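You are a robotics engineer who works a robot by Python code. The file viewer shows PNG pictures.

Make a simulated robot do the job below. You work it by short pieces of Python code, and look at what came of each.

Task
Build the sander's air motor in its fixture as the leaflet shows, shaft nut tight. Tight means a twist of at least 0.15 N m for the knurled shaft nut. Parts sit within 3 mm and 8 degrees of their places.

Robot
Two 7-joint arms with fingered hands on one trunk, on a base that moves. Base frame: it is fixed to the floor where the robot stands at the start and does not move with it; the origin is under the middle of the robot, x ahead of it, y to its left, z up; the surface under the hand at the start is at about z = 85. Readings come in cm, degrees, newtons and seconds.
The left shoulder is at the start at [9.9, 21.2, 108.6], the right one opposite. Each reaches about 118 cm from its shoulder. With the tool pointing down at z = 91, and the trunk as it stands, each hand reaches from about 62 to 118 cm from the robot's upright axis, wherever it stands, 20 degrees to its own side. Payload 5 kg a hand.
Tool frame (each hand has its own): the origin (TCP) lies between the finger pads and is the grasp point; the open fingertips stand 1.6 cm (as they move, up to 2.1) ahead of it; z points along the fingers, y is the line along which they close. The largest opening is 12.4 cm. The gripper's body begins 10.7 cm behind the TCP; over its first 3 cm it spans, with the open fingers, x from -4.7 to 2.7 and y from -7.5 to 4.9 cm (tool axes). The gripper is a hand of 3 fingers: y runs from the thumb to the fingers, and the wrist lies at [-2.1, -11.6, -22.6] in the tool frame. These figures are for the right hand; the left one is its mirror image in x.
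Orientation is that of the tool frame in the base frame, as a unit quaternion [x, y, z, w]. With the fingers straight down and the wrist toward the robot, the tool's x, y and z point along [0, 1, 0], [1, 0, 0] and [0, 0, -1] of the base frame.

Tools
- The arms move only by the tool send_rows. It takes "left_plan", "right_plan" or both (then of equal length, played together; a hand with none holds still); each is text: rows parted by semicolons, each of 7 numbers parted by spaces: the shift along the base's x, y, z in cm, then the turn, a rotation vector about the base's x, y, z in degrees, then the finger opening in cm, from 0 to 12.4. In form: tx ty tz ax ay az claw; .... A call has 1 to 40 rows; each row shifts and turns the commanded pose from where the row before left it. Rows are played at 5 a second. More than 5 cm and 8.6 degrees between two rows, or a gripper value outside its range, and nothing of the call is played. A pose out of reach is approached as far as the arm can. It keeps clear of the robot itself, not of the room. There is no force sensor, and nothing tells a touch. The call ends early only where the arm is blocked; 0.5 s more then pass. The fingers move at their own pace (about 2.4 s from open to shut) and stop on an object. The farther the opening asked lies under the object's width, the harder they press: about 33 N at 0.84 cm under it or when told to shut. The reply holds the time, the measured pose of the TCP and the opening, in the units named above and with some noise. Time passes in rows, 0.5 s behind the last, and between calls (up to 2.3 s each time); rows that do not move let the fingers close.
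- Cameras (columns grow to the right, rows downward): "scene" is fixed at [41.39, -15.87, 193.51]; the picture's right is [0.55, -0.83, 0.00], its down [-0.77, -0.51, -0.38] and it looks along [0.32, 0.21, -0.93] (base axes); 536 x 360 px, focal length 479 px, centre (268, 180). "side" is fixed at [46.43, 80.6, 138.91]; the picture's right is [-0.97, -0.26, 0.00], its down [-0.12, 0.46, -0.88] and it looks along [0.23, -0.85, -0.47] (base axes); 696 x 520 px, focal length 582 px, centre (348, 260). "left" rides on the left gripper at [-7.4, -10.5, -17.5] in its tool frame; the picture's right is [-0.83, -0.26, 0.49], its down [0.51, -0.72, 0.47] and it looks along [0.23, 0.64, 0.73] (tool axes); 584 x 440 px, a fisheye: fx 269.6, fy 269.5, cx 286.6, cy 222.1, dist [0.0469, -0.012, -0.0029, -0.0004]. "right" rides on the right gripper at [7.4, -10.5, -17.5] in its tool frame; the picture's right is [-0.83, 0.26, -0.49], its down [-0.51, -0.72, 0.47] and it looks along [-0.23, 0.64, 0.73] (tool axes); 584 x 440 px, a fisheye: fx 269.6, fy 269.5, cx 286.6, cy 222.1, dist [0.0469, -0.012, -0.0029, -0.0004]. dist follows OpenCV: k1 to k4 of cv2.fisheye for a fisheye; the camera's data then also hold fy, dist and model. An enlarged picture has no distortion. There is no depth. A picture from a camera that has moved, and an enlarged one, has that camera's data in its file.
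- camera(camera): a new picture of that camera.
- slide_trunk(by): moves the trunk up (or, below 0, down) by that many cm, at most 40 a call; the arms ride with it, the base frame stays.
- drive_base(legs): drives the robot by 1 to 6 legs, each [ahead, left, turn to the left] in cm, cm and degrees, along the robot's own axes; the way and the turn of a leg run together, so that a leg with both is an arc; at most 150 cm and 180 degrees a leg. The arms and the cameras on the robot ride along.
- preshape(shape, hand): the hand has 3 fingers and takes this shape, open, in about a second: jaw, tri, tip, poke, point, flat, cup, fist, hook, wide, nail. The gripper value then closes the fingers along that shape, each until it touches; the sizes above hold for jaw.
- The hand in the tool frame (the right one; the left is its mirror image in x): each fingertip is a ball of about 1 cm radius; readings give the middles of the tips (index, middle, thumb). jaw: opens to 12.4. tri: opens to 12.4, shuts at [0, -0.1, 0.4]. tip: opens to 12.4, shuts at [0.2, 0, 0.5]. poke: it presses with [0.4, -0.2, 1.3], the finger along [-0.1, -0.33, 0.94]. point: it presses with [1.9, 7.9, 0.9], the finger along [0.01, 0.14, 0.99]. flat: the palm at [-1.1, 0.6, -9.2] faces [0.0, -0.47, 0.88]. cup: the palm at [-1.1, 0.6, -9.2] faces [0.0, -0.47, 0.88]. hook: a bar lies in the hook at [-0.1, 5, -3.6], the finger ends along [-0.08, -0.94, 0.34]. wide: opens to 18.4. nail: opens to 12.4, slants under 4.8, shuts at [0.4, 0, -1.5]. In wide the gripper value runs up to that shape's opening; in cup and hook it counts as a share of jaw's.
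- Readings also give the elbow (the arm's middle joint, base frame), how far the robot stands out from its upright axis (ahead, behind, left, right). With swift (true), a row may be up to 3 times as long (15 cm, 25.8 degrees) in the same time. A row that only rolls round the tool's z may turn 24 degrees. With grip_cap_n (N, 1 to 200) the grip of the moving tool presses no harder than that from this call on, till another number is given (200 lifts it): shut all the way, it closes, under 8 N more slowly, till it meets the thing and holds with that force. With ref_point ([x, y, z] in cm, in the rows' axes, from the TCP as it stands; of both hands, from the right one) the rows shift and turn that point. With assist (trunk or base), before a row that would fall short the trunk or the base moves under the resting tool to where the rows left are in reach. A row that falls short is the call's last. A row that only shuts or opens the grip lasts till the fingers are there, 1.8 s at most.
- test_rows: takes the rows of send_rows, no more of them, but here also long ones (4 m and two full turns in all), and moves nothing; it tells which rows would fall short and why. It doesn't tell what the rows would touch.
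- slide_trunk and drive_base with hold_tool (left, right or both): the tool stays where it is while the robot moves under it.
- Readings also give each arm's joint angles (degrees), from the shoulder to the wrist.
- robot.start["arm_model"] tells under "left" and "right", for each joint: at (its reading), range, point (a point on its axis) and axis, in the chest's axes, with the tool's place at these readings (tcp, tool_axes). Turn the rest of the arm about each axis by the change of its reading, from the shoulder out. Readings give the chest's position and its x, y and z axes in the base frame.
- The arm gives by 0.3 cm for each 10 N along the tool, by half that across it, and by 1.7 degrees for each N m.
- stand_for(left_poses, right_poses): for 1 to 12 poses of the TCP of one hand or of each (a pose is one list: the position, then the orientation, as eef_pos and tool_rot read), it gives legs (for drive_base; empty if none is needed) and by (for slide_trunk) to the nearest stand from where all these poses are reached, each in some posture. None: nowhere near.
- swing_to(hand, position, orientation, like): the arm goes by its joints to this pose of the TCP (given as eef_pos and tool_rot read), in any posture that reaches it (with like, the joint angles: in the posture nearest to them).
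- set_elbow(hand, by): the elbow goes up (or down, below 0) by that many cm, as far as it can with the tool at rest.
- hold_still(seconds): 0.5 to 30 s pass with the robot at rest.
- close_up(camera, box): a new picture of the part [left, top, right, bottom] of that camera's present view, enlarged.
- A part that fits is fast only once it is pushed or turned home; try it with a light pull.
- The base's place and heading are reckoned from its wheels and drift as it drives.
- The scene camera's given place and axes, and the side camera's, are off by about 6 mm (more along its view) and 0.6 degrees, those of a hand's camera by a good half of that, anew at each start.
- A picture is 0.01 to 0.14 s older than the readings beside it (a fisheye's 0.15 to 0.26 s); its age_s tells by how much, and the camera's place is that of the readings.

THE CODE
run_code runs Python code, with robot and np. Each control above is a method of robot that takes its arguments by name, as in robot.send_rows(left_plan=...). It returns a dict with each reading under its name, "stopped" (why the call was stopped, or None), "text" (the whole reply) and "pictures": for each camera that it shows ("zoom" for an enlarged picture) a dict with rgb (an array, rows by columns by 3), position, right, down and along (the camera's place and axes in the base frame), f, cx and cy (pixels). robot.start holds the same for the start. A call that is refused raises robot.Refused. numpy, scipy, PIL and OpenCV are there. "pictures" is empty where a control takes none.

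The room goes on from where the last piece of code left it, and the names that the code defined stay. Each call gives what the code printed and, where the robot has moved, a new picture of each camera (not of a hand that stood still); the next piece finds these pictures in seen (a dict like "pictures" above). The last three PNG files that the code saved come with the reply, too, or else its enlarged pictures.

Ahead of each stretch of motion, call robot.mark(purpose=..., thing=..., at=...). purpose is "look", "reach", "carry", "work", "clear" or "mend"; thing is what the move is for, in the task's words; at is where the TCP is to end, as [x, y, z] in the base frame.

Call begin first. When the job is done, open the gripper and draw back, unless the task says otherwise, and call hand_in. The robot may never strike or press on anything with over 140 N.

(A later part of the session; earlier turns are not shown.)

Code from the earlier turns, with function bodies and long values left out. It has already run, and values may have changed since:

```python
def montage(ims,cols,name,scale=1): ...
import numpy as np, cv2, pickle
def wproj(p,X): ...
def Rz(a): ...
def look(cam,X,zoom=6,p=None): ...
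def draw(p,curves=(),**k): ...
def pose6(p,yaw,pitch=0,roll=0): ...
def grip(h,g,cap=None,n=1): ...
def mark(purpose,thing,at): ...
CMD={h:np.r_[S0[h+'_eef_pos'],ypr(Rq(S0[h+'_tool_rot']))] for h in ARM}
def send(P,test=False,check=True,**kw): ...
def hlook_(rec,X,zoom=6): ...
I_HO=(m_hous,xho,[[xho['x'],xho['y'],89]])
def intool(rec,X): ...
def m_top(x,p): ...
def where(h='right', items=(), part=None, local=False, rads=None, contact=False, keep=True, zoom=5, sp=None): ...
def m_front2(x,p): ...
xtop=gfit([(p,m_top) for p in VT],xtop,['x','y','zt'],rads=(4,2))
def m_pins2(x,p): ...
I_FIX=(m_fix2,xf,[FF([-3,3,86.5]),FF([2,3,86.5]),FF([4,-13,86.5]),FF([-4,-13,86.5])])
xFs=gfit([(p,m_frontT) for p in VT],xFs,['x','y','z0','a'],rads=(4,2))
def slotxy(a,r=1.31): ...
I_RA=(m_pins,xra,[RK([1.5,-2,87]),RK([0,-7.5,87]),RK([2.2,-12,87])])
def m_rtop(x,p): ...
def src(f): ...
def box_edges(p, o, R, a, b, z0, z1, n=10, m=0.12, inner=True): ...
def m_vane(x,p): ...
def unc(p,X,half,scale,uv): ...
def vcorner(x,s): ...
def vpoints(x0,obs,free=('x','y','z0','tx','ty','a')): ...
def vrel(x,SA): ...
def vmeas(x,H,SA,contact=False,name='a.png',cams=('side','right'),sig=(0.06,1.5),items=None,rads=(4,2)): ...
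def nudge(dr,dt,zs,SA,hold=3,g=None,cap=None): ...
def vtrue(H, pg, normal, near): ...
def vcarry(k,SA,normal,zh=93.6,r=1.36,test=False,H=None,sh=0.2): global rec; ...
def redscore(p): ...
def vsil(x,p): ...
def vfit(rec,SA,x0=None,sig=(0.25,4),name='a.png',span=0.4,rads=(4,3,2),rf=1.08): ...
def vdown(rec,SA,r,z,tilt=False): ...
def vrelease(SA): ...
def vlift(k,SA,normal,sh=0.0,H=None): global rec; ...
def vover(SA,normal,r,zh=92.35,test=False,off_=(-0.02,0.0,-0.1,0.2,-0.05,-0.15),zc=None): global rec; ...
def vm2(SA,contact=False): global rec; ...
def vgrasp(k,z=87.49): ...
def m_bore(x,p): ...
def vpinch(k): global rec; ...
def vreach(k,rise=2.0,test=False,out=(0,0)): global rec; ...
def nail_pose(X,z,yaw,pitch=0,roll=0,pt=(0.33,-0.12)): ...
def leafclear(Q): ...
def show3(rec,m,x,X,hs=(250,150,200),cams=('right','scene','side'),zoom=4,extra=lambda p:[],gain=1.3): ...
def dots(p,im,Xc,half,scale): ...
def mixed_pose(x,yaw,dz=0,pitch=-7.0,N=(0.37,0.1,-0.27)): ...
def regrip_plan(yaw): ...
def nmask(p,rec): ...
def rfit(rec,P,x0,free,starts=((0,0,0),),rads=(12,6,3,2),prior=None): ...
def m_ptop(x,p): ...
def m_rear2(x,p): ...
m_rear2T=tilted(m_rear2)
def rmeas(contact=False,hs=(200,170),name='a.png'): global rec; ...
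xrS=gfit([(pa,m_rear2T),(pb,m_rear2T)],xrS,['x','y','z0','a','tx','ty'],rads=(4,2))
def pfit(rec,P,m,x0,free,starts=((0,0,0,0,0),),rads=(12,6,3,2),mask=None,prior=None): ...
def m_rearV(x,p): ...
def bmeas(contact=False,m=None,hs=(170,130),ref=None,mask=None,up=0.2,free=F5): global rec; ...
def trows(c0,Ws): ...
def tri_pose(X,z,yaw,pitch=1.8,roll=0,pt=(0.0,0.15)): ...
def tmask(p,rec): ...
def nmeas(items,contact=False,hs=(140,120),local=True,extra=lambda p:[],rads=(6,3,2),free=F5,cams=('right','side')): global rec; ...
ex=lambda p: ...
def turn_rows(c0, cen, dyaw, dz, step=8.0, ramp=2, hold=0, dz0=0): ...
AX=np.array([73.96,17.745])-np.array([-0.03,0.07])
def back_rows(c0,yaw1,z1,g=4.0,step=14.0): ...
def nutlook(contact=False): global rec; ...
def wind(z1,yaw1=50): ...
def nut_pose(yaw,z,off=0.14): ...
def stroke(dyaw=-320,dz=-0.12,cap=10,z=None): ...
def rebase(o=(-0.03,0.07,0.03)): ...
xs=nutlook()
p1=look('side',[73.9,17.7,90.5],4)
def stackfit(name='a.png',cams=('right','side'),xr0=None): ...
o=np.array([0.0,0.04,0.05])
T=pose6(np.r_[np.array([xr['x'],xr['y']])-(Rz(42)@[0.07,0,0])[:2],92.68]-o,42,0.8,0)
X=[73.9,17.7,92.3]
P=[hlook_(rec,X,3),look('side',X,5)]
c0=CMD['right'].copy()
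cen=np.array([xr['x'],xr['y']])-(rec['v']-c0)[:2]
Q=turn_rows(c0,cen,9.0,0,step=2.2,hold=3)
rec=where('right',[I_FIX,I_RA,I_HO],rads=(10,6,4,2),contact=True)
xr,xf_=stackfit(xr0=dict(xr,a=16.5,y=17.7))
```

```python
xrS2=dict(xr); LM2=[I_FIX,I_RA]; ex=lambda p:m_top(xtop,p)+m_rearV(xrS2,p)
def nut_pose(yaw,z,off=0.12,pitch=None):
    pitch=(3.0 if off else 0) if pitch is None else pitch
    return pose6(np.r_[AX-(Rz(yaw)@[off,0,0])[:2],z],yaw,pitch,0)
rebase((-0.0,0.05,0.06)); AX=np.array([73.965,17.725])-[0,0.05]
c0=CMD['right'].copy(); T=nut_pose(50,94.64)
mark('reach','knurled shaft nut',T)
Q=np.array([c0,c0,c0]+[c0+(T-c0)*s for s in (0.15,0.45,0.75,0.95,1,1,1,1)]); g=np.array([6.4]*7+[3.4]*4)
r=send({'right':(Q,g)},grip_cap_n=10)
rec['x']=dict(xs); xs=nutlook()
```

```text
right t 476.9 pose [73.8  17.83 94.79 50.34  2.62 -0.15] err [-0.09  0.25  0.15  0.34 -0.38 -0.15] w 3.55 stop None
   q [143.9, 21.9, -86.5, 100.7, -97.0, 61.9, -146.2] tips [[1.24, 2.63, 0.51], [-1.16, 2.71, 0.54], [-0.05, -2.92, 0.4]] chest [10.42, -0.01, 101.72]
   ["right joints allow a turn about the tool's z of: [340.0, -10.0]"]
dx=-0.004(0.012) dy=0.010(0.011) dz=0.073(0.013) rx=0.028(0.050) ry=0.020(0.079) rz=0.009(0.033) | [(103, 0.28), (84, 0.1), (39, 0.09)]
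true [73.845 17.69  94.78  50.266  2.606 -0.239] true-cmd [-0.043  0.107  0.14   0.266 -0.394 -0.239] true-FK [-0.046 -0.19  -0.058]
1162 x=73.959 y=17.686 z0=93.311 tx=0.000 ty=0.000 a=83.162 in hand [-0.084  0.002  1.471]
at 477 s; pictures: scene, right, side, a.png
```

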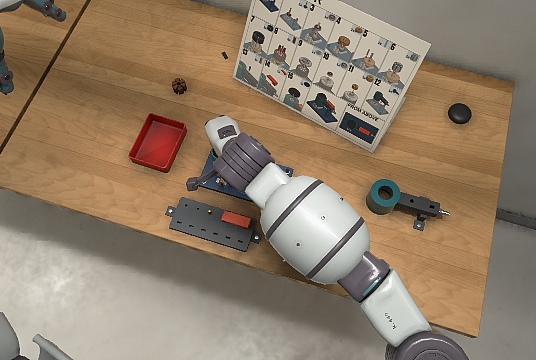

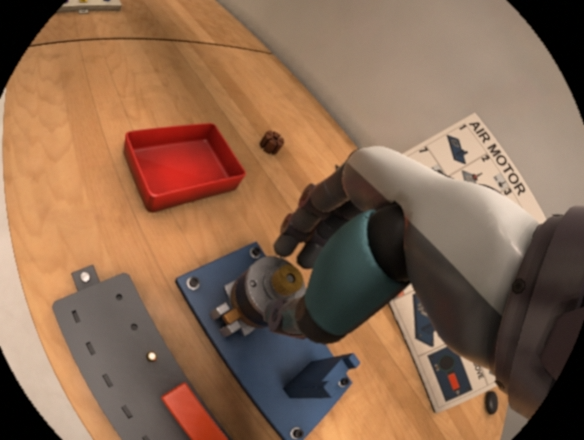

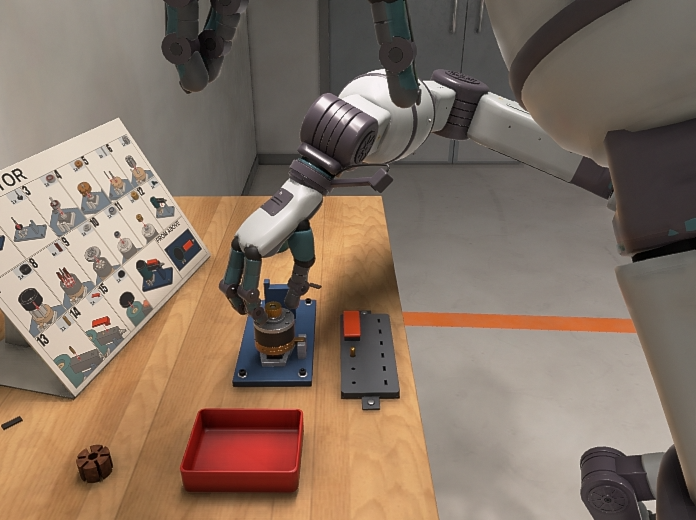

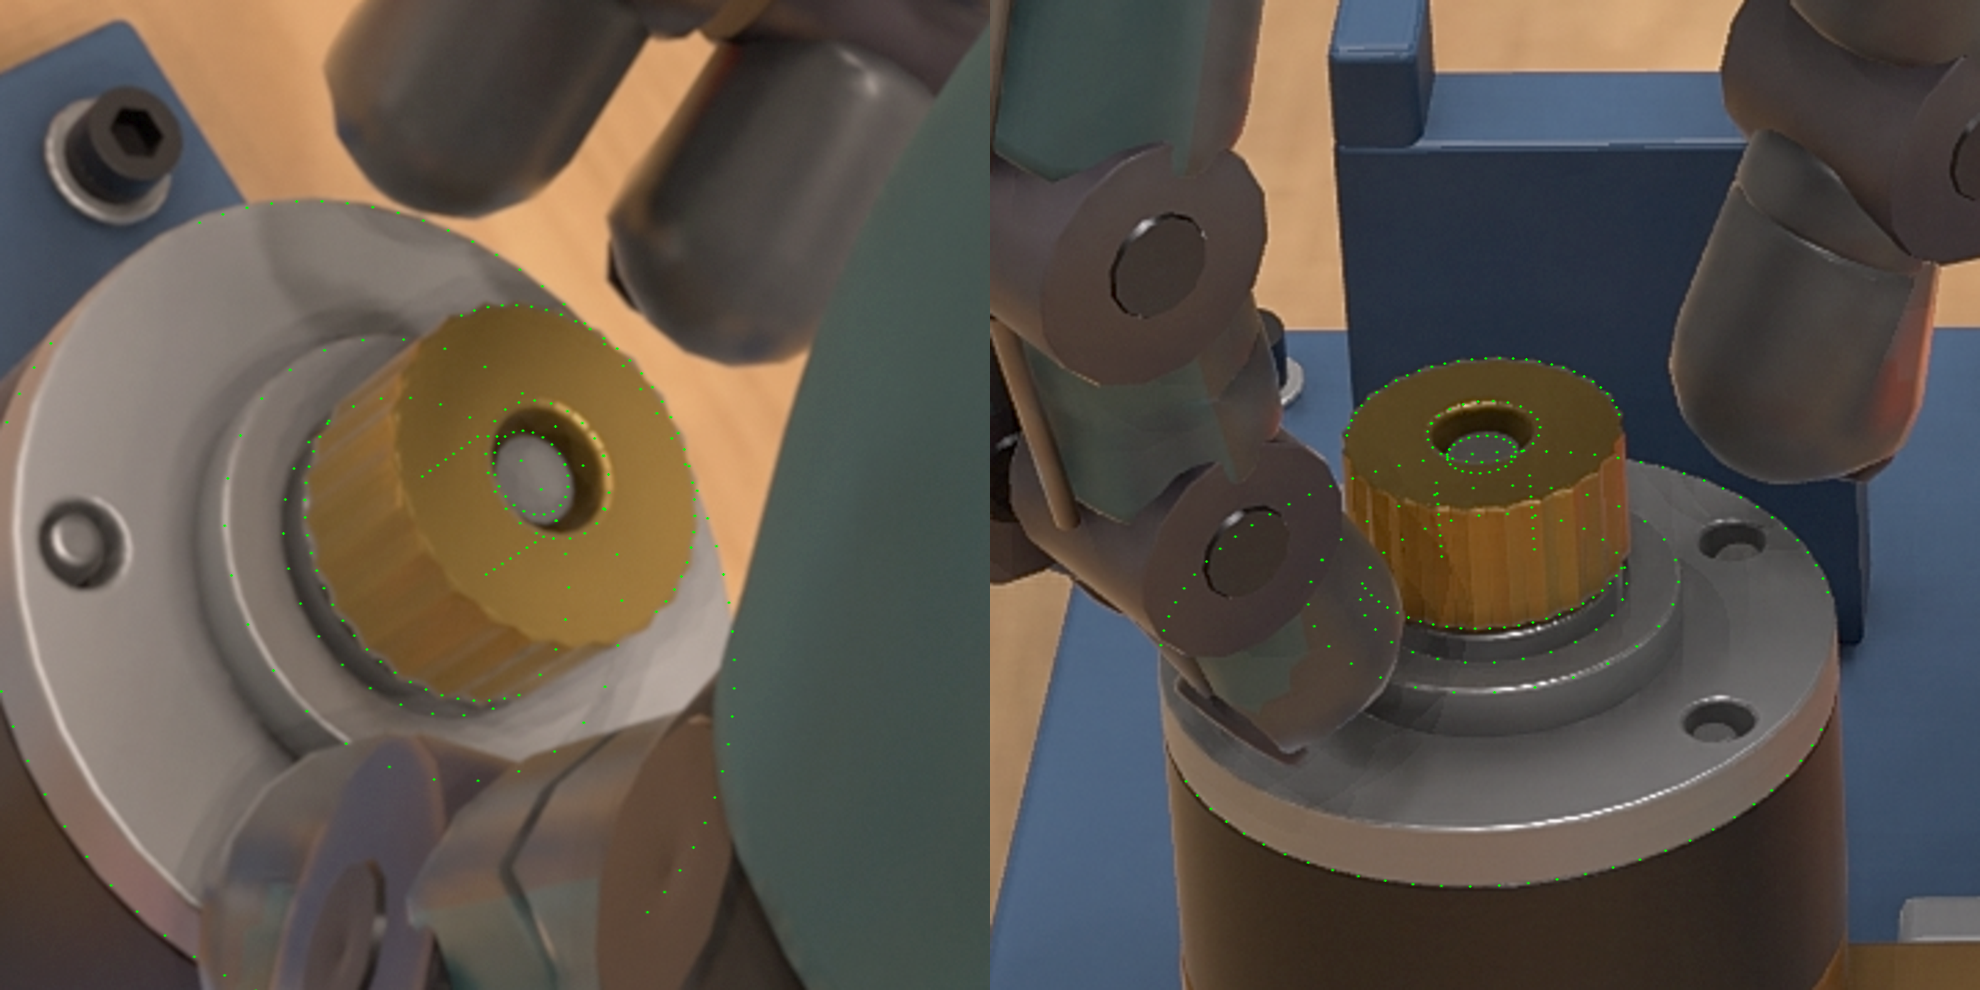

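```python
from scipy.ndimage import map_coordinates,gaussian_filter1d
def knurl(p,x,half=50,zs=(0.25,0.95)):
    c=np.array([x['x'],x['y']]); a0=np.degrees(np.arctan2(*(p['t'][:2]-c)[::-1])); th=a0+np.arange(-half,half,0.25)
    zz=x['z0']+np.linspace(*zs,15); I=[]; W=[]
    for z in zz:
        uv=wproj(p,np.c_[c[0]+1.155*np.cos(np.radians(th)),c[1]+1.155*np.sin(np.radians(th)),np.full(len(th),z)])
        rgb=np.stack([map_coordinates(p['rgb'][...,k].astype(float),[uv[:,1],uv[:,0]],order=1) for k in range(3)],-1)
        I.append(rgb); W.append((rgb[:,0]>1.5*rgb[:,2]+10)&(rgb[:,0]>60))
    I=np.array(I); W=np.array(W); G=np.abs(gaussian_filter1d(I.sum(-1),2,axis=1,order=1))
    from scipy.ndimage import minimum_filter1d
    W=minimum_filter1d(W.astype(float),13,axis=1); g=(G*W).sum(0)/np.maximum(W.sum(0),1); w=(W.sum(0)>4)*1.0
    g=(np.sqrt(g)-np.sum(np.sqrt(g)*w)/max(w.sum(),1))*w; z=np.sum(g*np.exp(1j*np.radians(24*th)))
    strip=np.clip(I[::-1]*1.5,0,255).astype(np.uint8)
    return (np.degrees(np.angle(z))/24)%15,abs(z)/max(np.sqrt((g**2).sum()*w.sum()),1e-9),w.sum()/4
def kn():
    out=[knurl(p,rec['x']) for p in rec['pv']]; print('yaw %.2f knurl'%rec['v'][3],np.round(out,2).tolist()); return out
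k0=kn()
rebase((-0.0,0.05,0.06)); AX=np.array([73.96,17.70])-[0,0.05]
c=nut_pose(50,94.64,0.1)
mark('work','knurled shaft nut',nut_pose(-270,94.6))
r=send({'right':(np.array([c,c,c]),np.array([2.6,2.6,0]))},grip_cap_n=10)
Q=turn_rows(CMD['right'].copy(),AX,-37.5,-0.01,step=8.5,hold=3); r=send({'right':(Q,np.zeros(len(Q)))})
xs=nutlook(contact=True); k1=kn()
```

```text
yaw 50.27 knurl [[1.29, 0.19, 100.0], [1.68, 0.09, 100.0]]
right t 478.7 pose [74.01 17.77 94.55 50.34  2.62 -0.15] err [ 0.11  0.2  -0.09  0.34 -0.38 -0.15] w 1.57 stop None
   q [143.8, 22.0, -86.6, 100.8, -97.1, 61.8, -146.2] tips [[1.18, 1.61, 0.57], [-1.22, 1.75, 0.39], [-0.01, -1.91, 0.34]] chest [10.43, -0.01, 101.72]
   ["right joints allow a turn about the tool's z of: [340.0, -10.0]"]
right t 480.8 pose [73.81 17.84 94.56 12.75  2.6  -0.13] err [-0.05  0.21 -0.07  0.25 -0.4  -0.13] w 1.32 stop None
   q [150.0, 16.0, -92.1, 103.2, -109.4, 79.2, -101.9] tips [[1.39, 1.45, 0.5], [-1.22, 1.75, 0.39], [-0.06, -1.79, 0.44]] chest [10.4, -0.06, 101.68]
   ["right joints allow a turn about the tool's z of: [300.0, -50.0]"]
dx=-0.051(0.011) dy=0.108(0.007) dz=0.131(0.015) rx=0.034(0.036) ry=0.022(0.063) rz=0.021(0.021) | [(25, 0.33), (53, 0.27), (33, 0.11), (37, 0.1)]
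true [73.861 17.656 94.613 12.72   2.605 -0.043] true-cmd [-0.002  0.027 -0.017  0.22  -0.395 -0.043] true-FK [-0.097 -0.083  0.073]
685 x=73.950 y=17.686 z0=93.294 tx=0.000 ty=0.000 a=83.162 in hand [0.011 0.034 1.322]
yaw 12.72 knurl [[10.87, 0.34, 54.5], [9.29, 0.17, 59.5]]
at 481 s; pictures: scene, right, side, a.png
```

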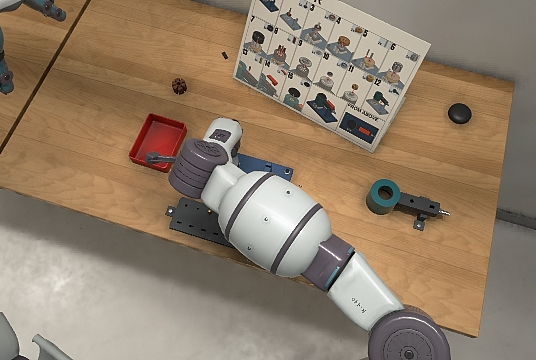

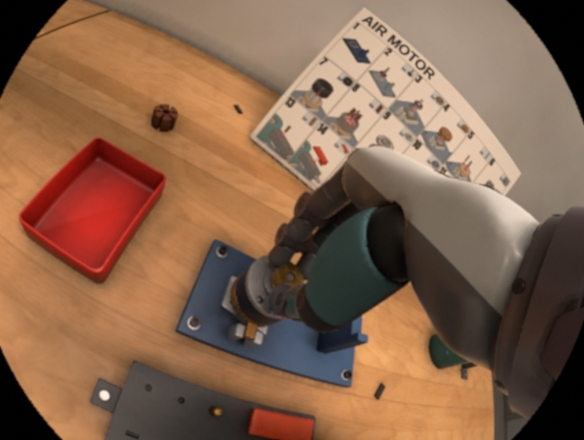

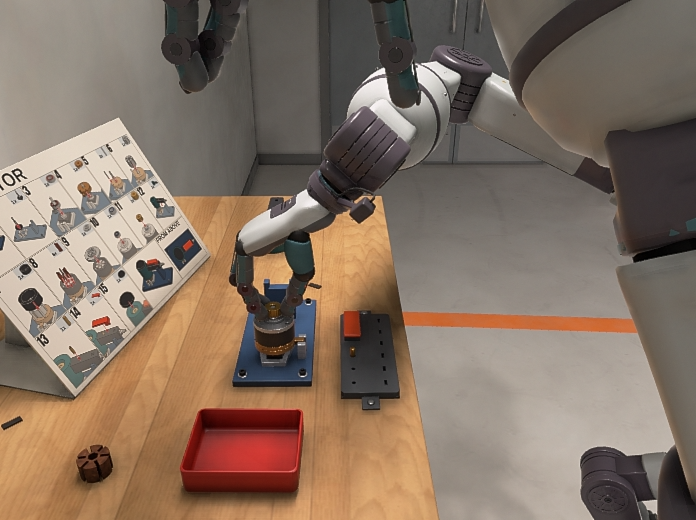

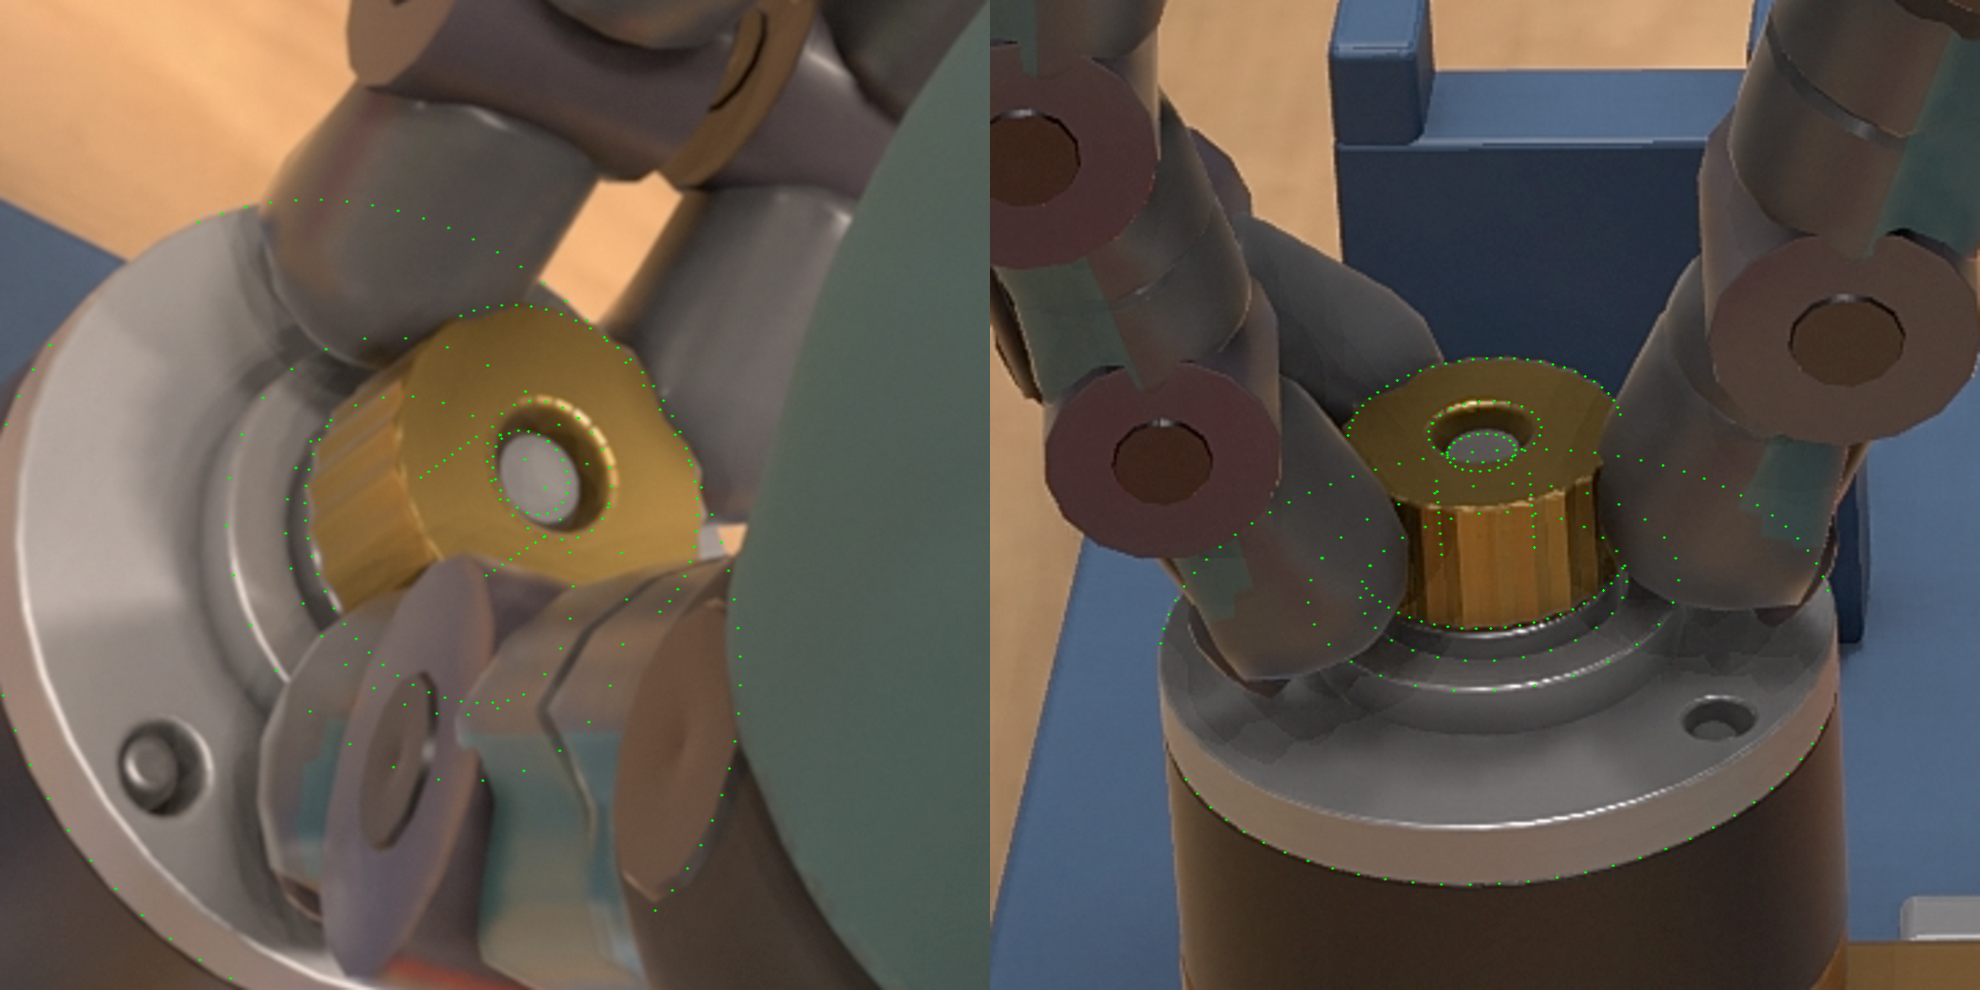

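```python
Q=turn_rows(CMD['right'].copy(),AX,-172.5,-0.02,step=8.5,hold=3); r=send({'right':(Q,np.zeros(len(Q)))})
rec['x']['z0']=93.235; xs=nutlook(contact=True); k2=kn()
```

```text
Traceback (most recent call last):
  File "code240", line 1, in <module>
    Q=turn_rows(CMD['right'].copy(),AX,-172.5,-0.02,step=8.5,hold=3); r=send({'right':(Q,np.zeros(len(Q)))})
                                                                        ~~~~^^^^^^^^^^^^^^^^^^^^^^^^^^^^^^^^
RuntimeError: right hand would fall short: row 19, 20 (row 19: joint 2, 3, 6 at its end (1 is at the shoulder); short by 0.1 cm and 4.0 degrees; another posture of the arm reaches the last pose; with assist the robot looks for a place from which the rows are in reach)
right fingertips at the last pose, as now bent (base frame): [[73.1, 16.1, 94.1], [72.0, 18.4, 94.2], [75.7, 18.4, 94.1]]
at 481 s; pictures: scene, side
```

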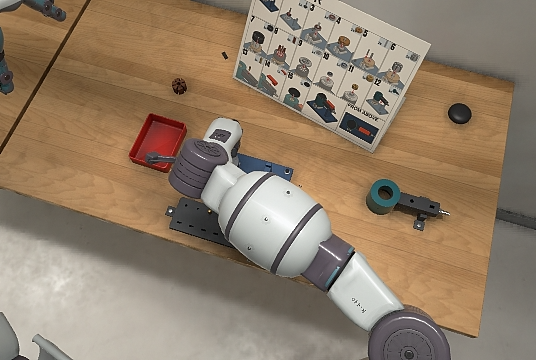

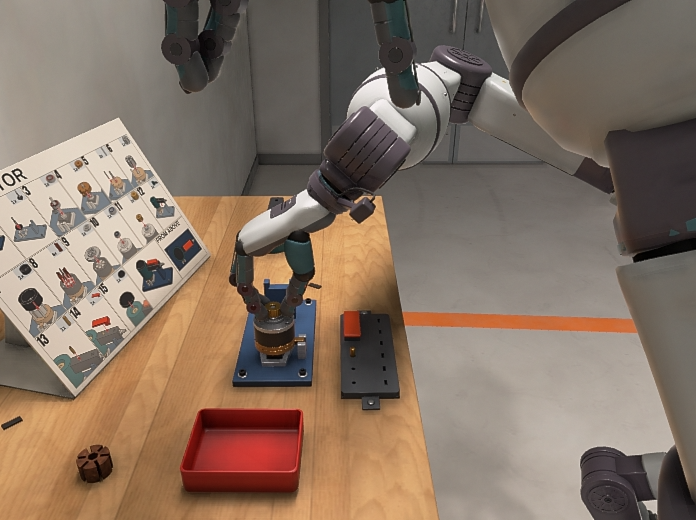

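```python
Q=turn_rows(CMD['right'].copy(),AX,-187.5,-0.0,step=8.2,hold=3); Q[:,4]=3.0*(1-np.minimum(1,np.arange(1,len(Q)+1)/12))
if send({'right':(Q,np.zeros(len(Q)))},test=True):
    r=send({'right':(Q,np.zeros(len(Q)))})
    LM2=[I_FIX,I_RA]
    rec['x']['z0']=93.23; xs=nutlook(contact=True); k2=kn()
```

```text
28 rows: ok
right t 486.5 pose [  74.21   17.94   94.58 -174.57    0.15   -0.17] err [ 0.15  0.28 -0.05  0.43  0.15 -0.17] w 1.35 stop None
   q [153.5, -7.4, -113.4, 50.0, -27.6, 111.5, 50.4] tips [[1.27, 1.33, 0.59], [-1.24, 1.69, 0.43], [-0.1, -1.97, 0.31]] chest [10.38, 0.03, 101.85]
   ["right joints allow a turn about the tool's z of: [110.0, -240.0]"]
dx=-0.084(0.013) dy=-0.115(0.013) dz=-0.002(0.019) rx=-0.066(0.072) ry=-0.001(0.080) rz=-0.014(0.032) | [(12, 0.31), (42, 0.24), (64, 0.42), (36, 0.29), (48, 0.18), (48, 0.15)]
true [  73.989   17.636   94.612 -174.472   -0.076   -0.27 ] true-cmd [-0.071 -0.023 -0.018  0.528 -0.076 -0.27 ] true-FK [-0.181 -0.198  0.071]
684 x=73.948 y=17.707 z0=93.238 tx=0.000 ty=0.000 a=83.162 in hand [-0.068  0.036  1.374]
yaw -174.47 knurl [[5.65, 0.26, 61.0], [1.61, 0.19, 48.5]]
at 487 s; pictures: scene, right, side, a.png
```

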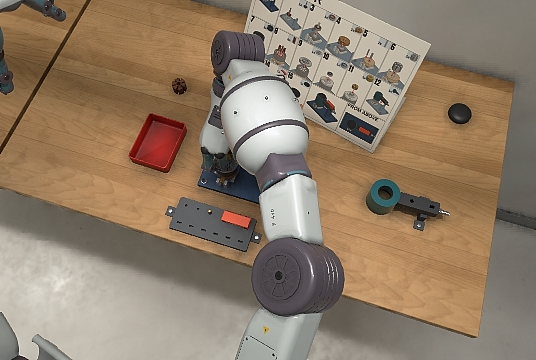

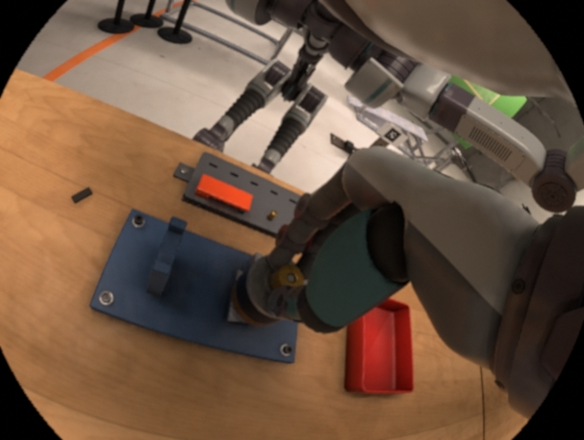

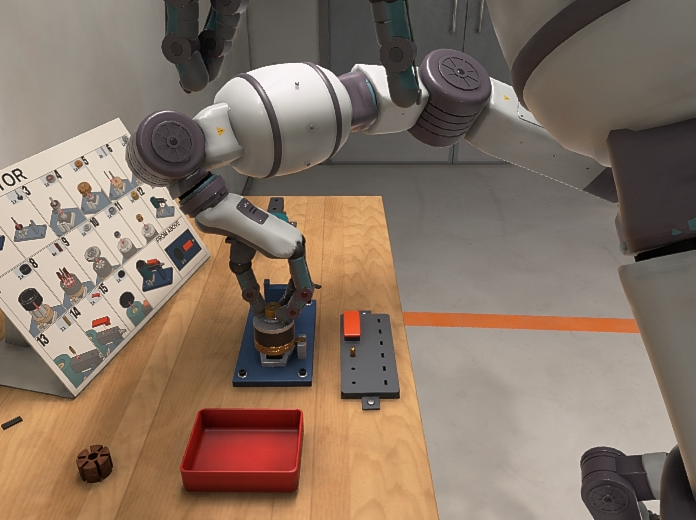

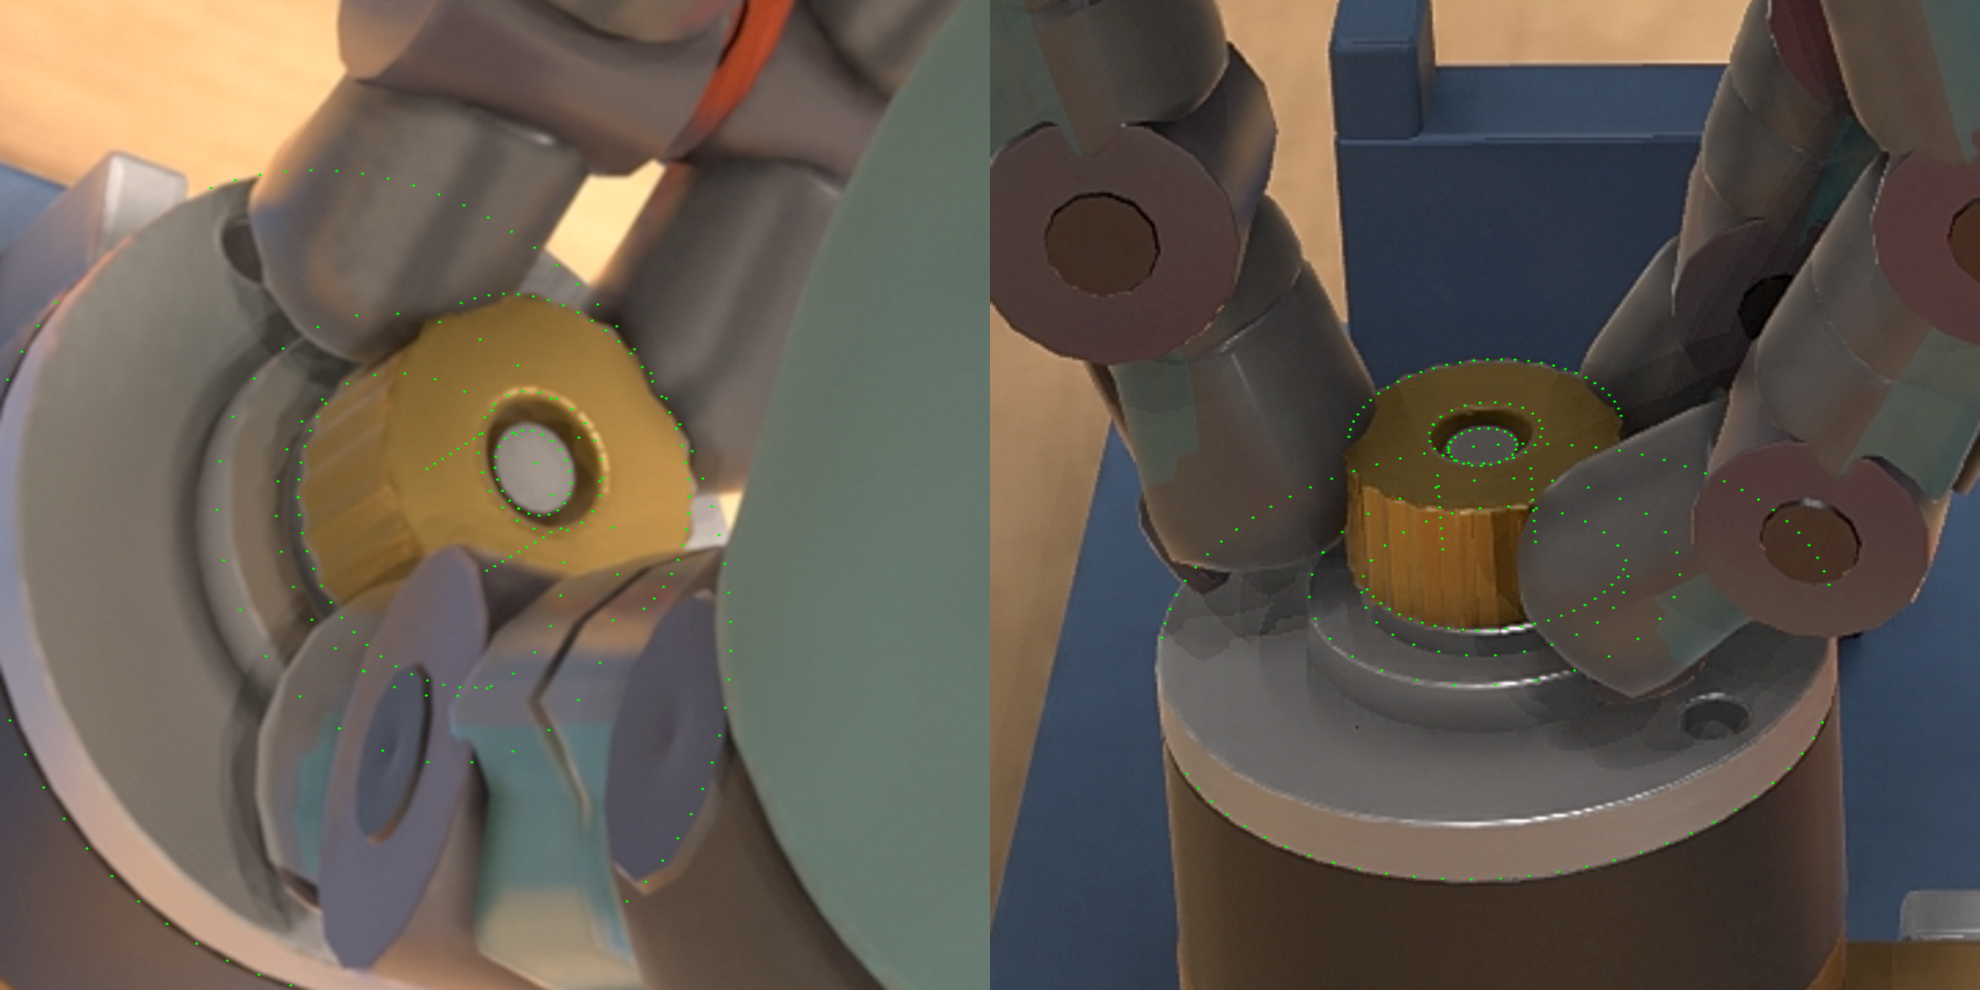

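```python
Q=turn_rows(CMD['right'].copy(),AX,-95,-0.0,step=8.2); r=send({'right':(Q,np.zeros(len(Q)))})
def nut_pose(yaw,z,off=0.08,pitch=0): return pose6(np.r_[AX-(Rz(yaw)@[off,0,0])[:2],z],yaw,pitch,0)
def back_rows(c0,yaw1,z1,g=4.0,step=14.0):
    y0=c0[3]; Q=[c0+[0,0,0.1,0,0,0]]*2; zc=c0[2]+0.1
    Q+=[0.5*(Q[-1]+nut_pose(y0+8,zc,0)),nut_pose(y0+12,zc,0)]
    n=int(np.ceil((yaw1-y0-26)/step)); Q+=[nut_pose(y,zc,0) for y in np.linspace(y0+12,yaw1-14,n+1)[1:]]
    Q+=[nut_pose(yaw1-6,zc+(z1-zc)*0.4,0.03),nut_pose(yaw1-1.5,zc+(z1-zc)*0.8,0.06),nut_pose(yaw1,z1)]
    return np.array(Q),np.full(len(Q),g)
r=wind(94.62)
rec['x']['z0']=93.2; xs=nutlook(); k3=kn()
```

```text
right t 489.8 pose [  73.81   17.85   94.81 -269.89   -0.23    0.  ] err [-0.15  0.3   0.18  0.11 -0.23  0.  ] w 1.18 stop None
   q [161.4, 15.5, -113.6, 86.8, -36.1, 48.0, 141.2] tips [[1.12, 0.79, 0.26], [-1.28, 1.58, 0.41], [0.23, -0.88, 0.15]] chest [10.25, 0.09, 101.92]
   ["right joints allow a turn about the tool's z of: [20.0, -330.0]"]
right t 496.2 pose [73.97 17.84 94.66 50.38  0.11  0.04] err [0.06 0.25 0.04 0.38 0.11 0.04] w 3.98 stop None
   q [143.1, 20.9, -85.4, 99.0, -95.6, 64.8, -147.7] tips [[1.28, 2.86, 0.54], [-1.17, 2.99, 0.47], [0.03, -3.1, 0.3]] chest [10.46, -0.08, 101.64]
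   ["right joints allow a turn about the tool's z of: [340.0, -10.0]"]
dx=0.035(0.010) dy=0.027(0.010) dz=-0.058(0.009) rx=0.027(0.049) ry=0.049(0.059) rz=0.023(0.026) | [(102, 0.14), (87, 0.14), (39, 0.26), (45, 0.29)]
true [73.911 17.606 94.592 50.349  0.203  0.017] true-cmd [ 0.003  0.017 -0.028  0.349  0.203  0.017] true-FK [-0.098 -0.081  0.059]
1109 x=74.014 y=17.704 z0=93.219 tx=0.000 ty=0.000 a=83.162 in hand [-0.017  0.137  1.373]
yaw 50.35 knurl [[4.37, 0.15, 100.0], [4.48, 0.11, 100.0]]
at 496 s; pictures: scene, right, side, a.png
```

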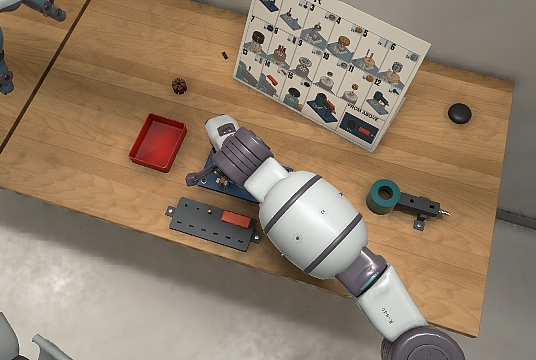

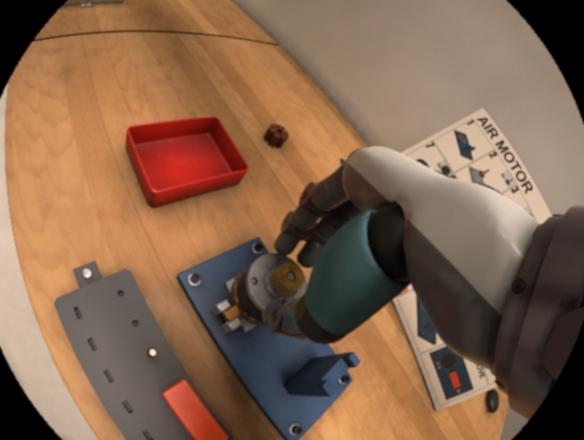

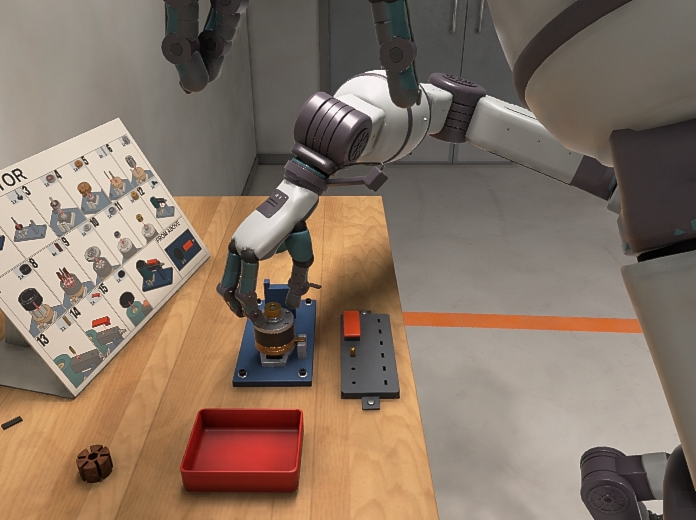

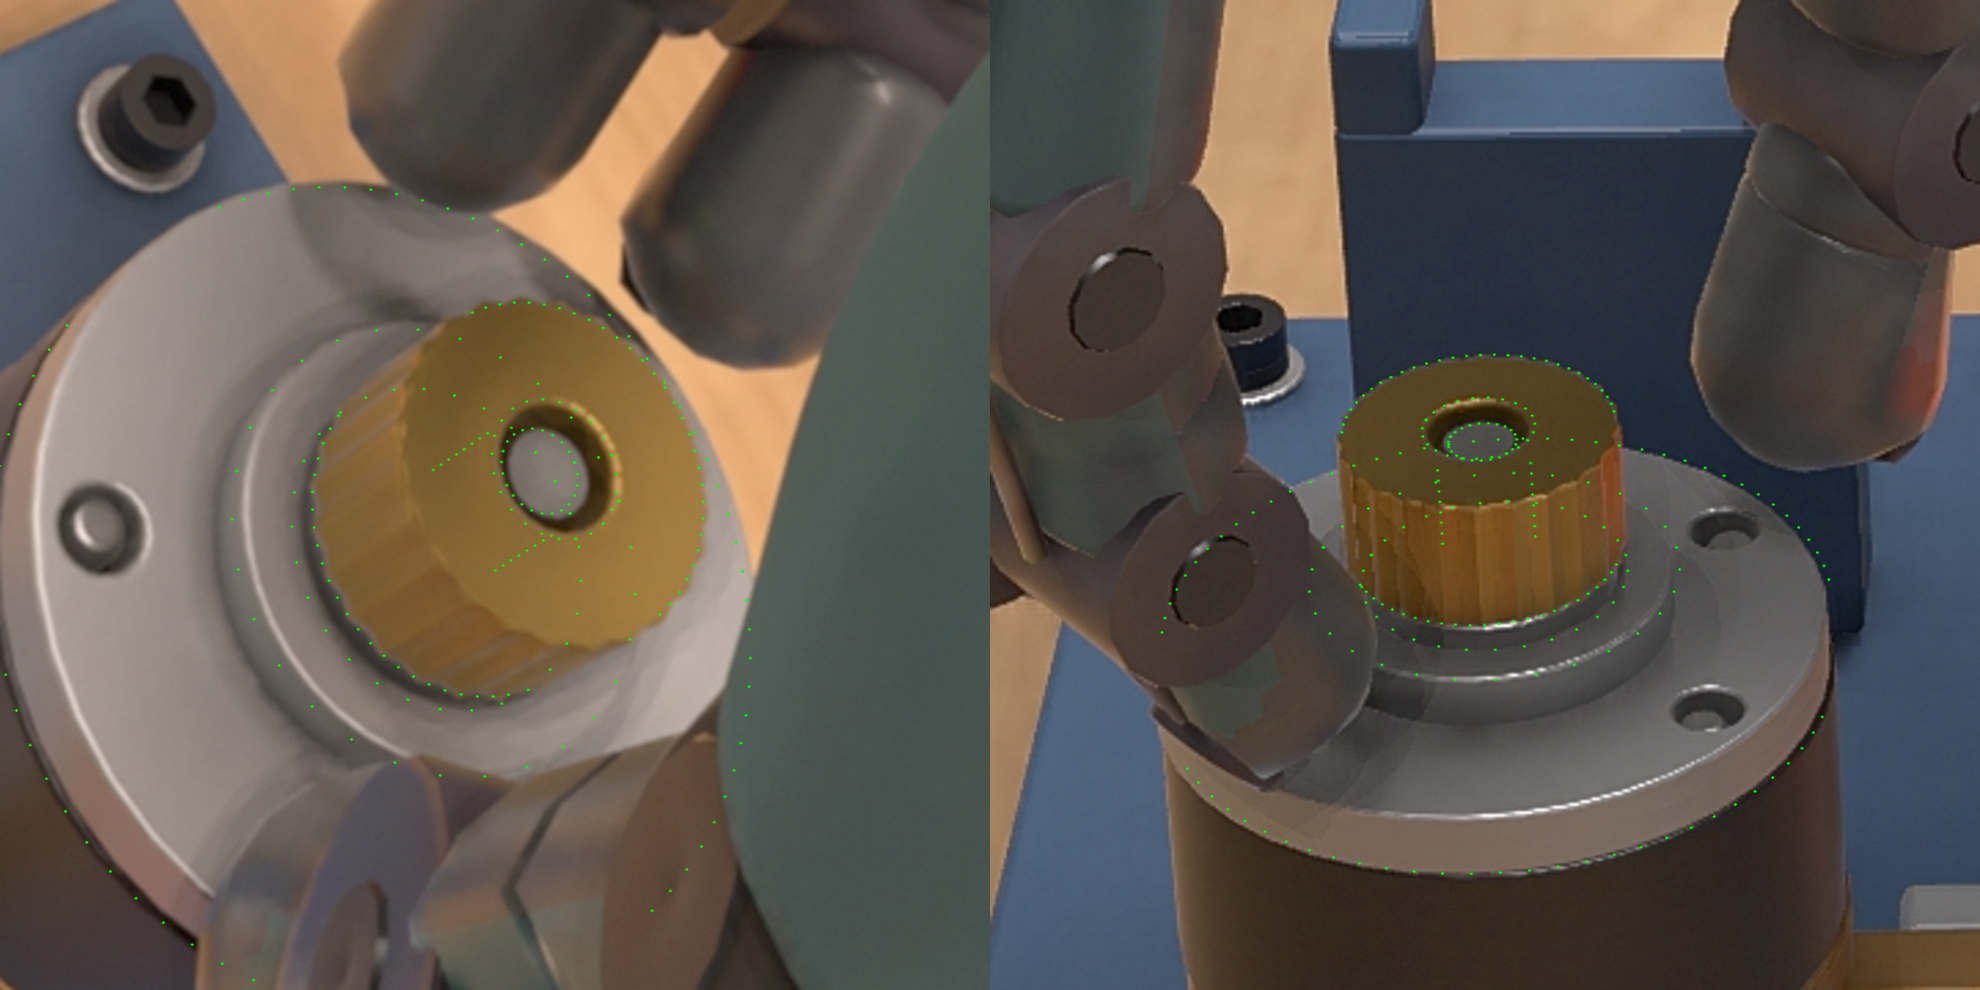

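```python
rebase((0,0.02,-0.02)); AX=np.array([74.0,17.71])-[0,0.02]
c=nut_pose(50,94.54,0.06,2.2)
mark('work','knurled shaft nut',nut_pose(20,94.54))
r=send({'right':(np.array([c,c,c,c]),np.array([2.7,2.7,2.7,0]))},grip_cap_n=22)
r=grip('right',0,n=2)
xs=nutlook(contact=True); k4=kn()
```

```text
right t 498.2 pose [73.84 17.86 94.5  50.13  2.25 -0.16] err [-0.12  0.22 -0.04  0.13  0.05 -0.16] w 1.62 stop None
   q [142.7, 21.7, -85.3, 100.5, -97.6, 63.2, -146.4] tips [[1.24, 1.53, 0.58], [-1.14, 1.62, 0.41], [0.17, -1.78, 0.36]] chest [10.46, -0.09, 101.64]
   ["right joints allow a turn about the tool's z of: [340.0, -10.0]"]
right t 498.7 pose [73.84 17.87 94.51 50.13  2.25 -0.16] err [-0.12  0.23 -0.03  0.13  0.05 -0.16] w 1.51 stop None
   q [142.7, 21.7, -85.3, 100.5, -97.7, 63.2, -146.4] tips [[1.23, 1.39, 0.51], [-1.24, 1.65, 0.33], [0.17, -1.78, 0.36]] chest [10.46, -0.08, 101.64]
   ["right joints allow a turn about the tool's z of: [340.0, -10.0]"]
dx=-0.014(0.012) dy=0.006(0.011) dz=-0.002(0.013) rx=-0.010(0.051) ry=0.057(0.079) rz=-0.035(0.033) | [(105, 0.13), (87, 0.14), (38, 0.12)]
true [73.892 17.699 94.556 50.23   2.211 -0.129] true-cmd [-0.069  0.055  0.016  0.23   0.011 -0.129] true-FK [-0.112 -0.075  0.057]
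541 x=74.023 y=17.752 z0=93.235 tx=0.000 ty=0.000 a=83.162 in hand [-0.064  0.073  1.326]
yaw 50.23 knurl [[3.49, 0.15, 51.0], [9.49, 0.05, 32.0]]
at 499 s; pictures: scene, right, side, a.png
```

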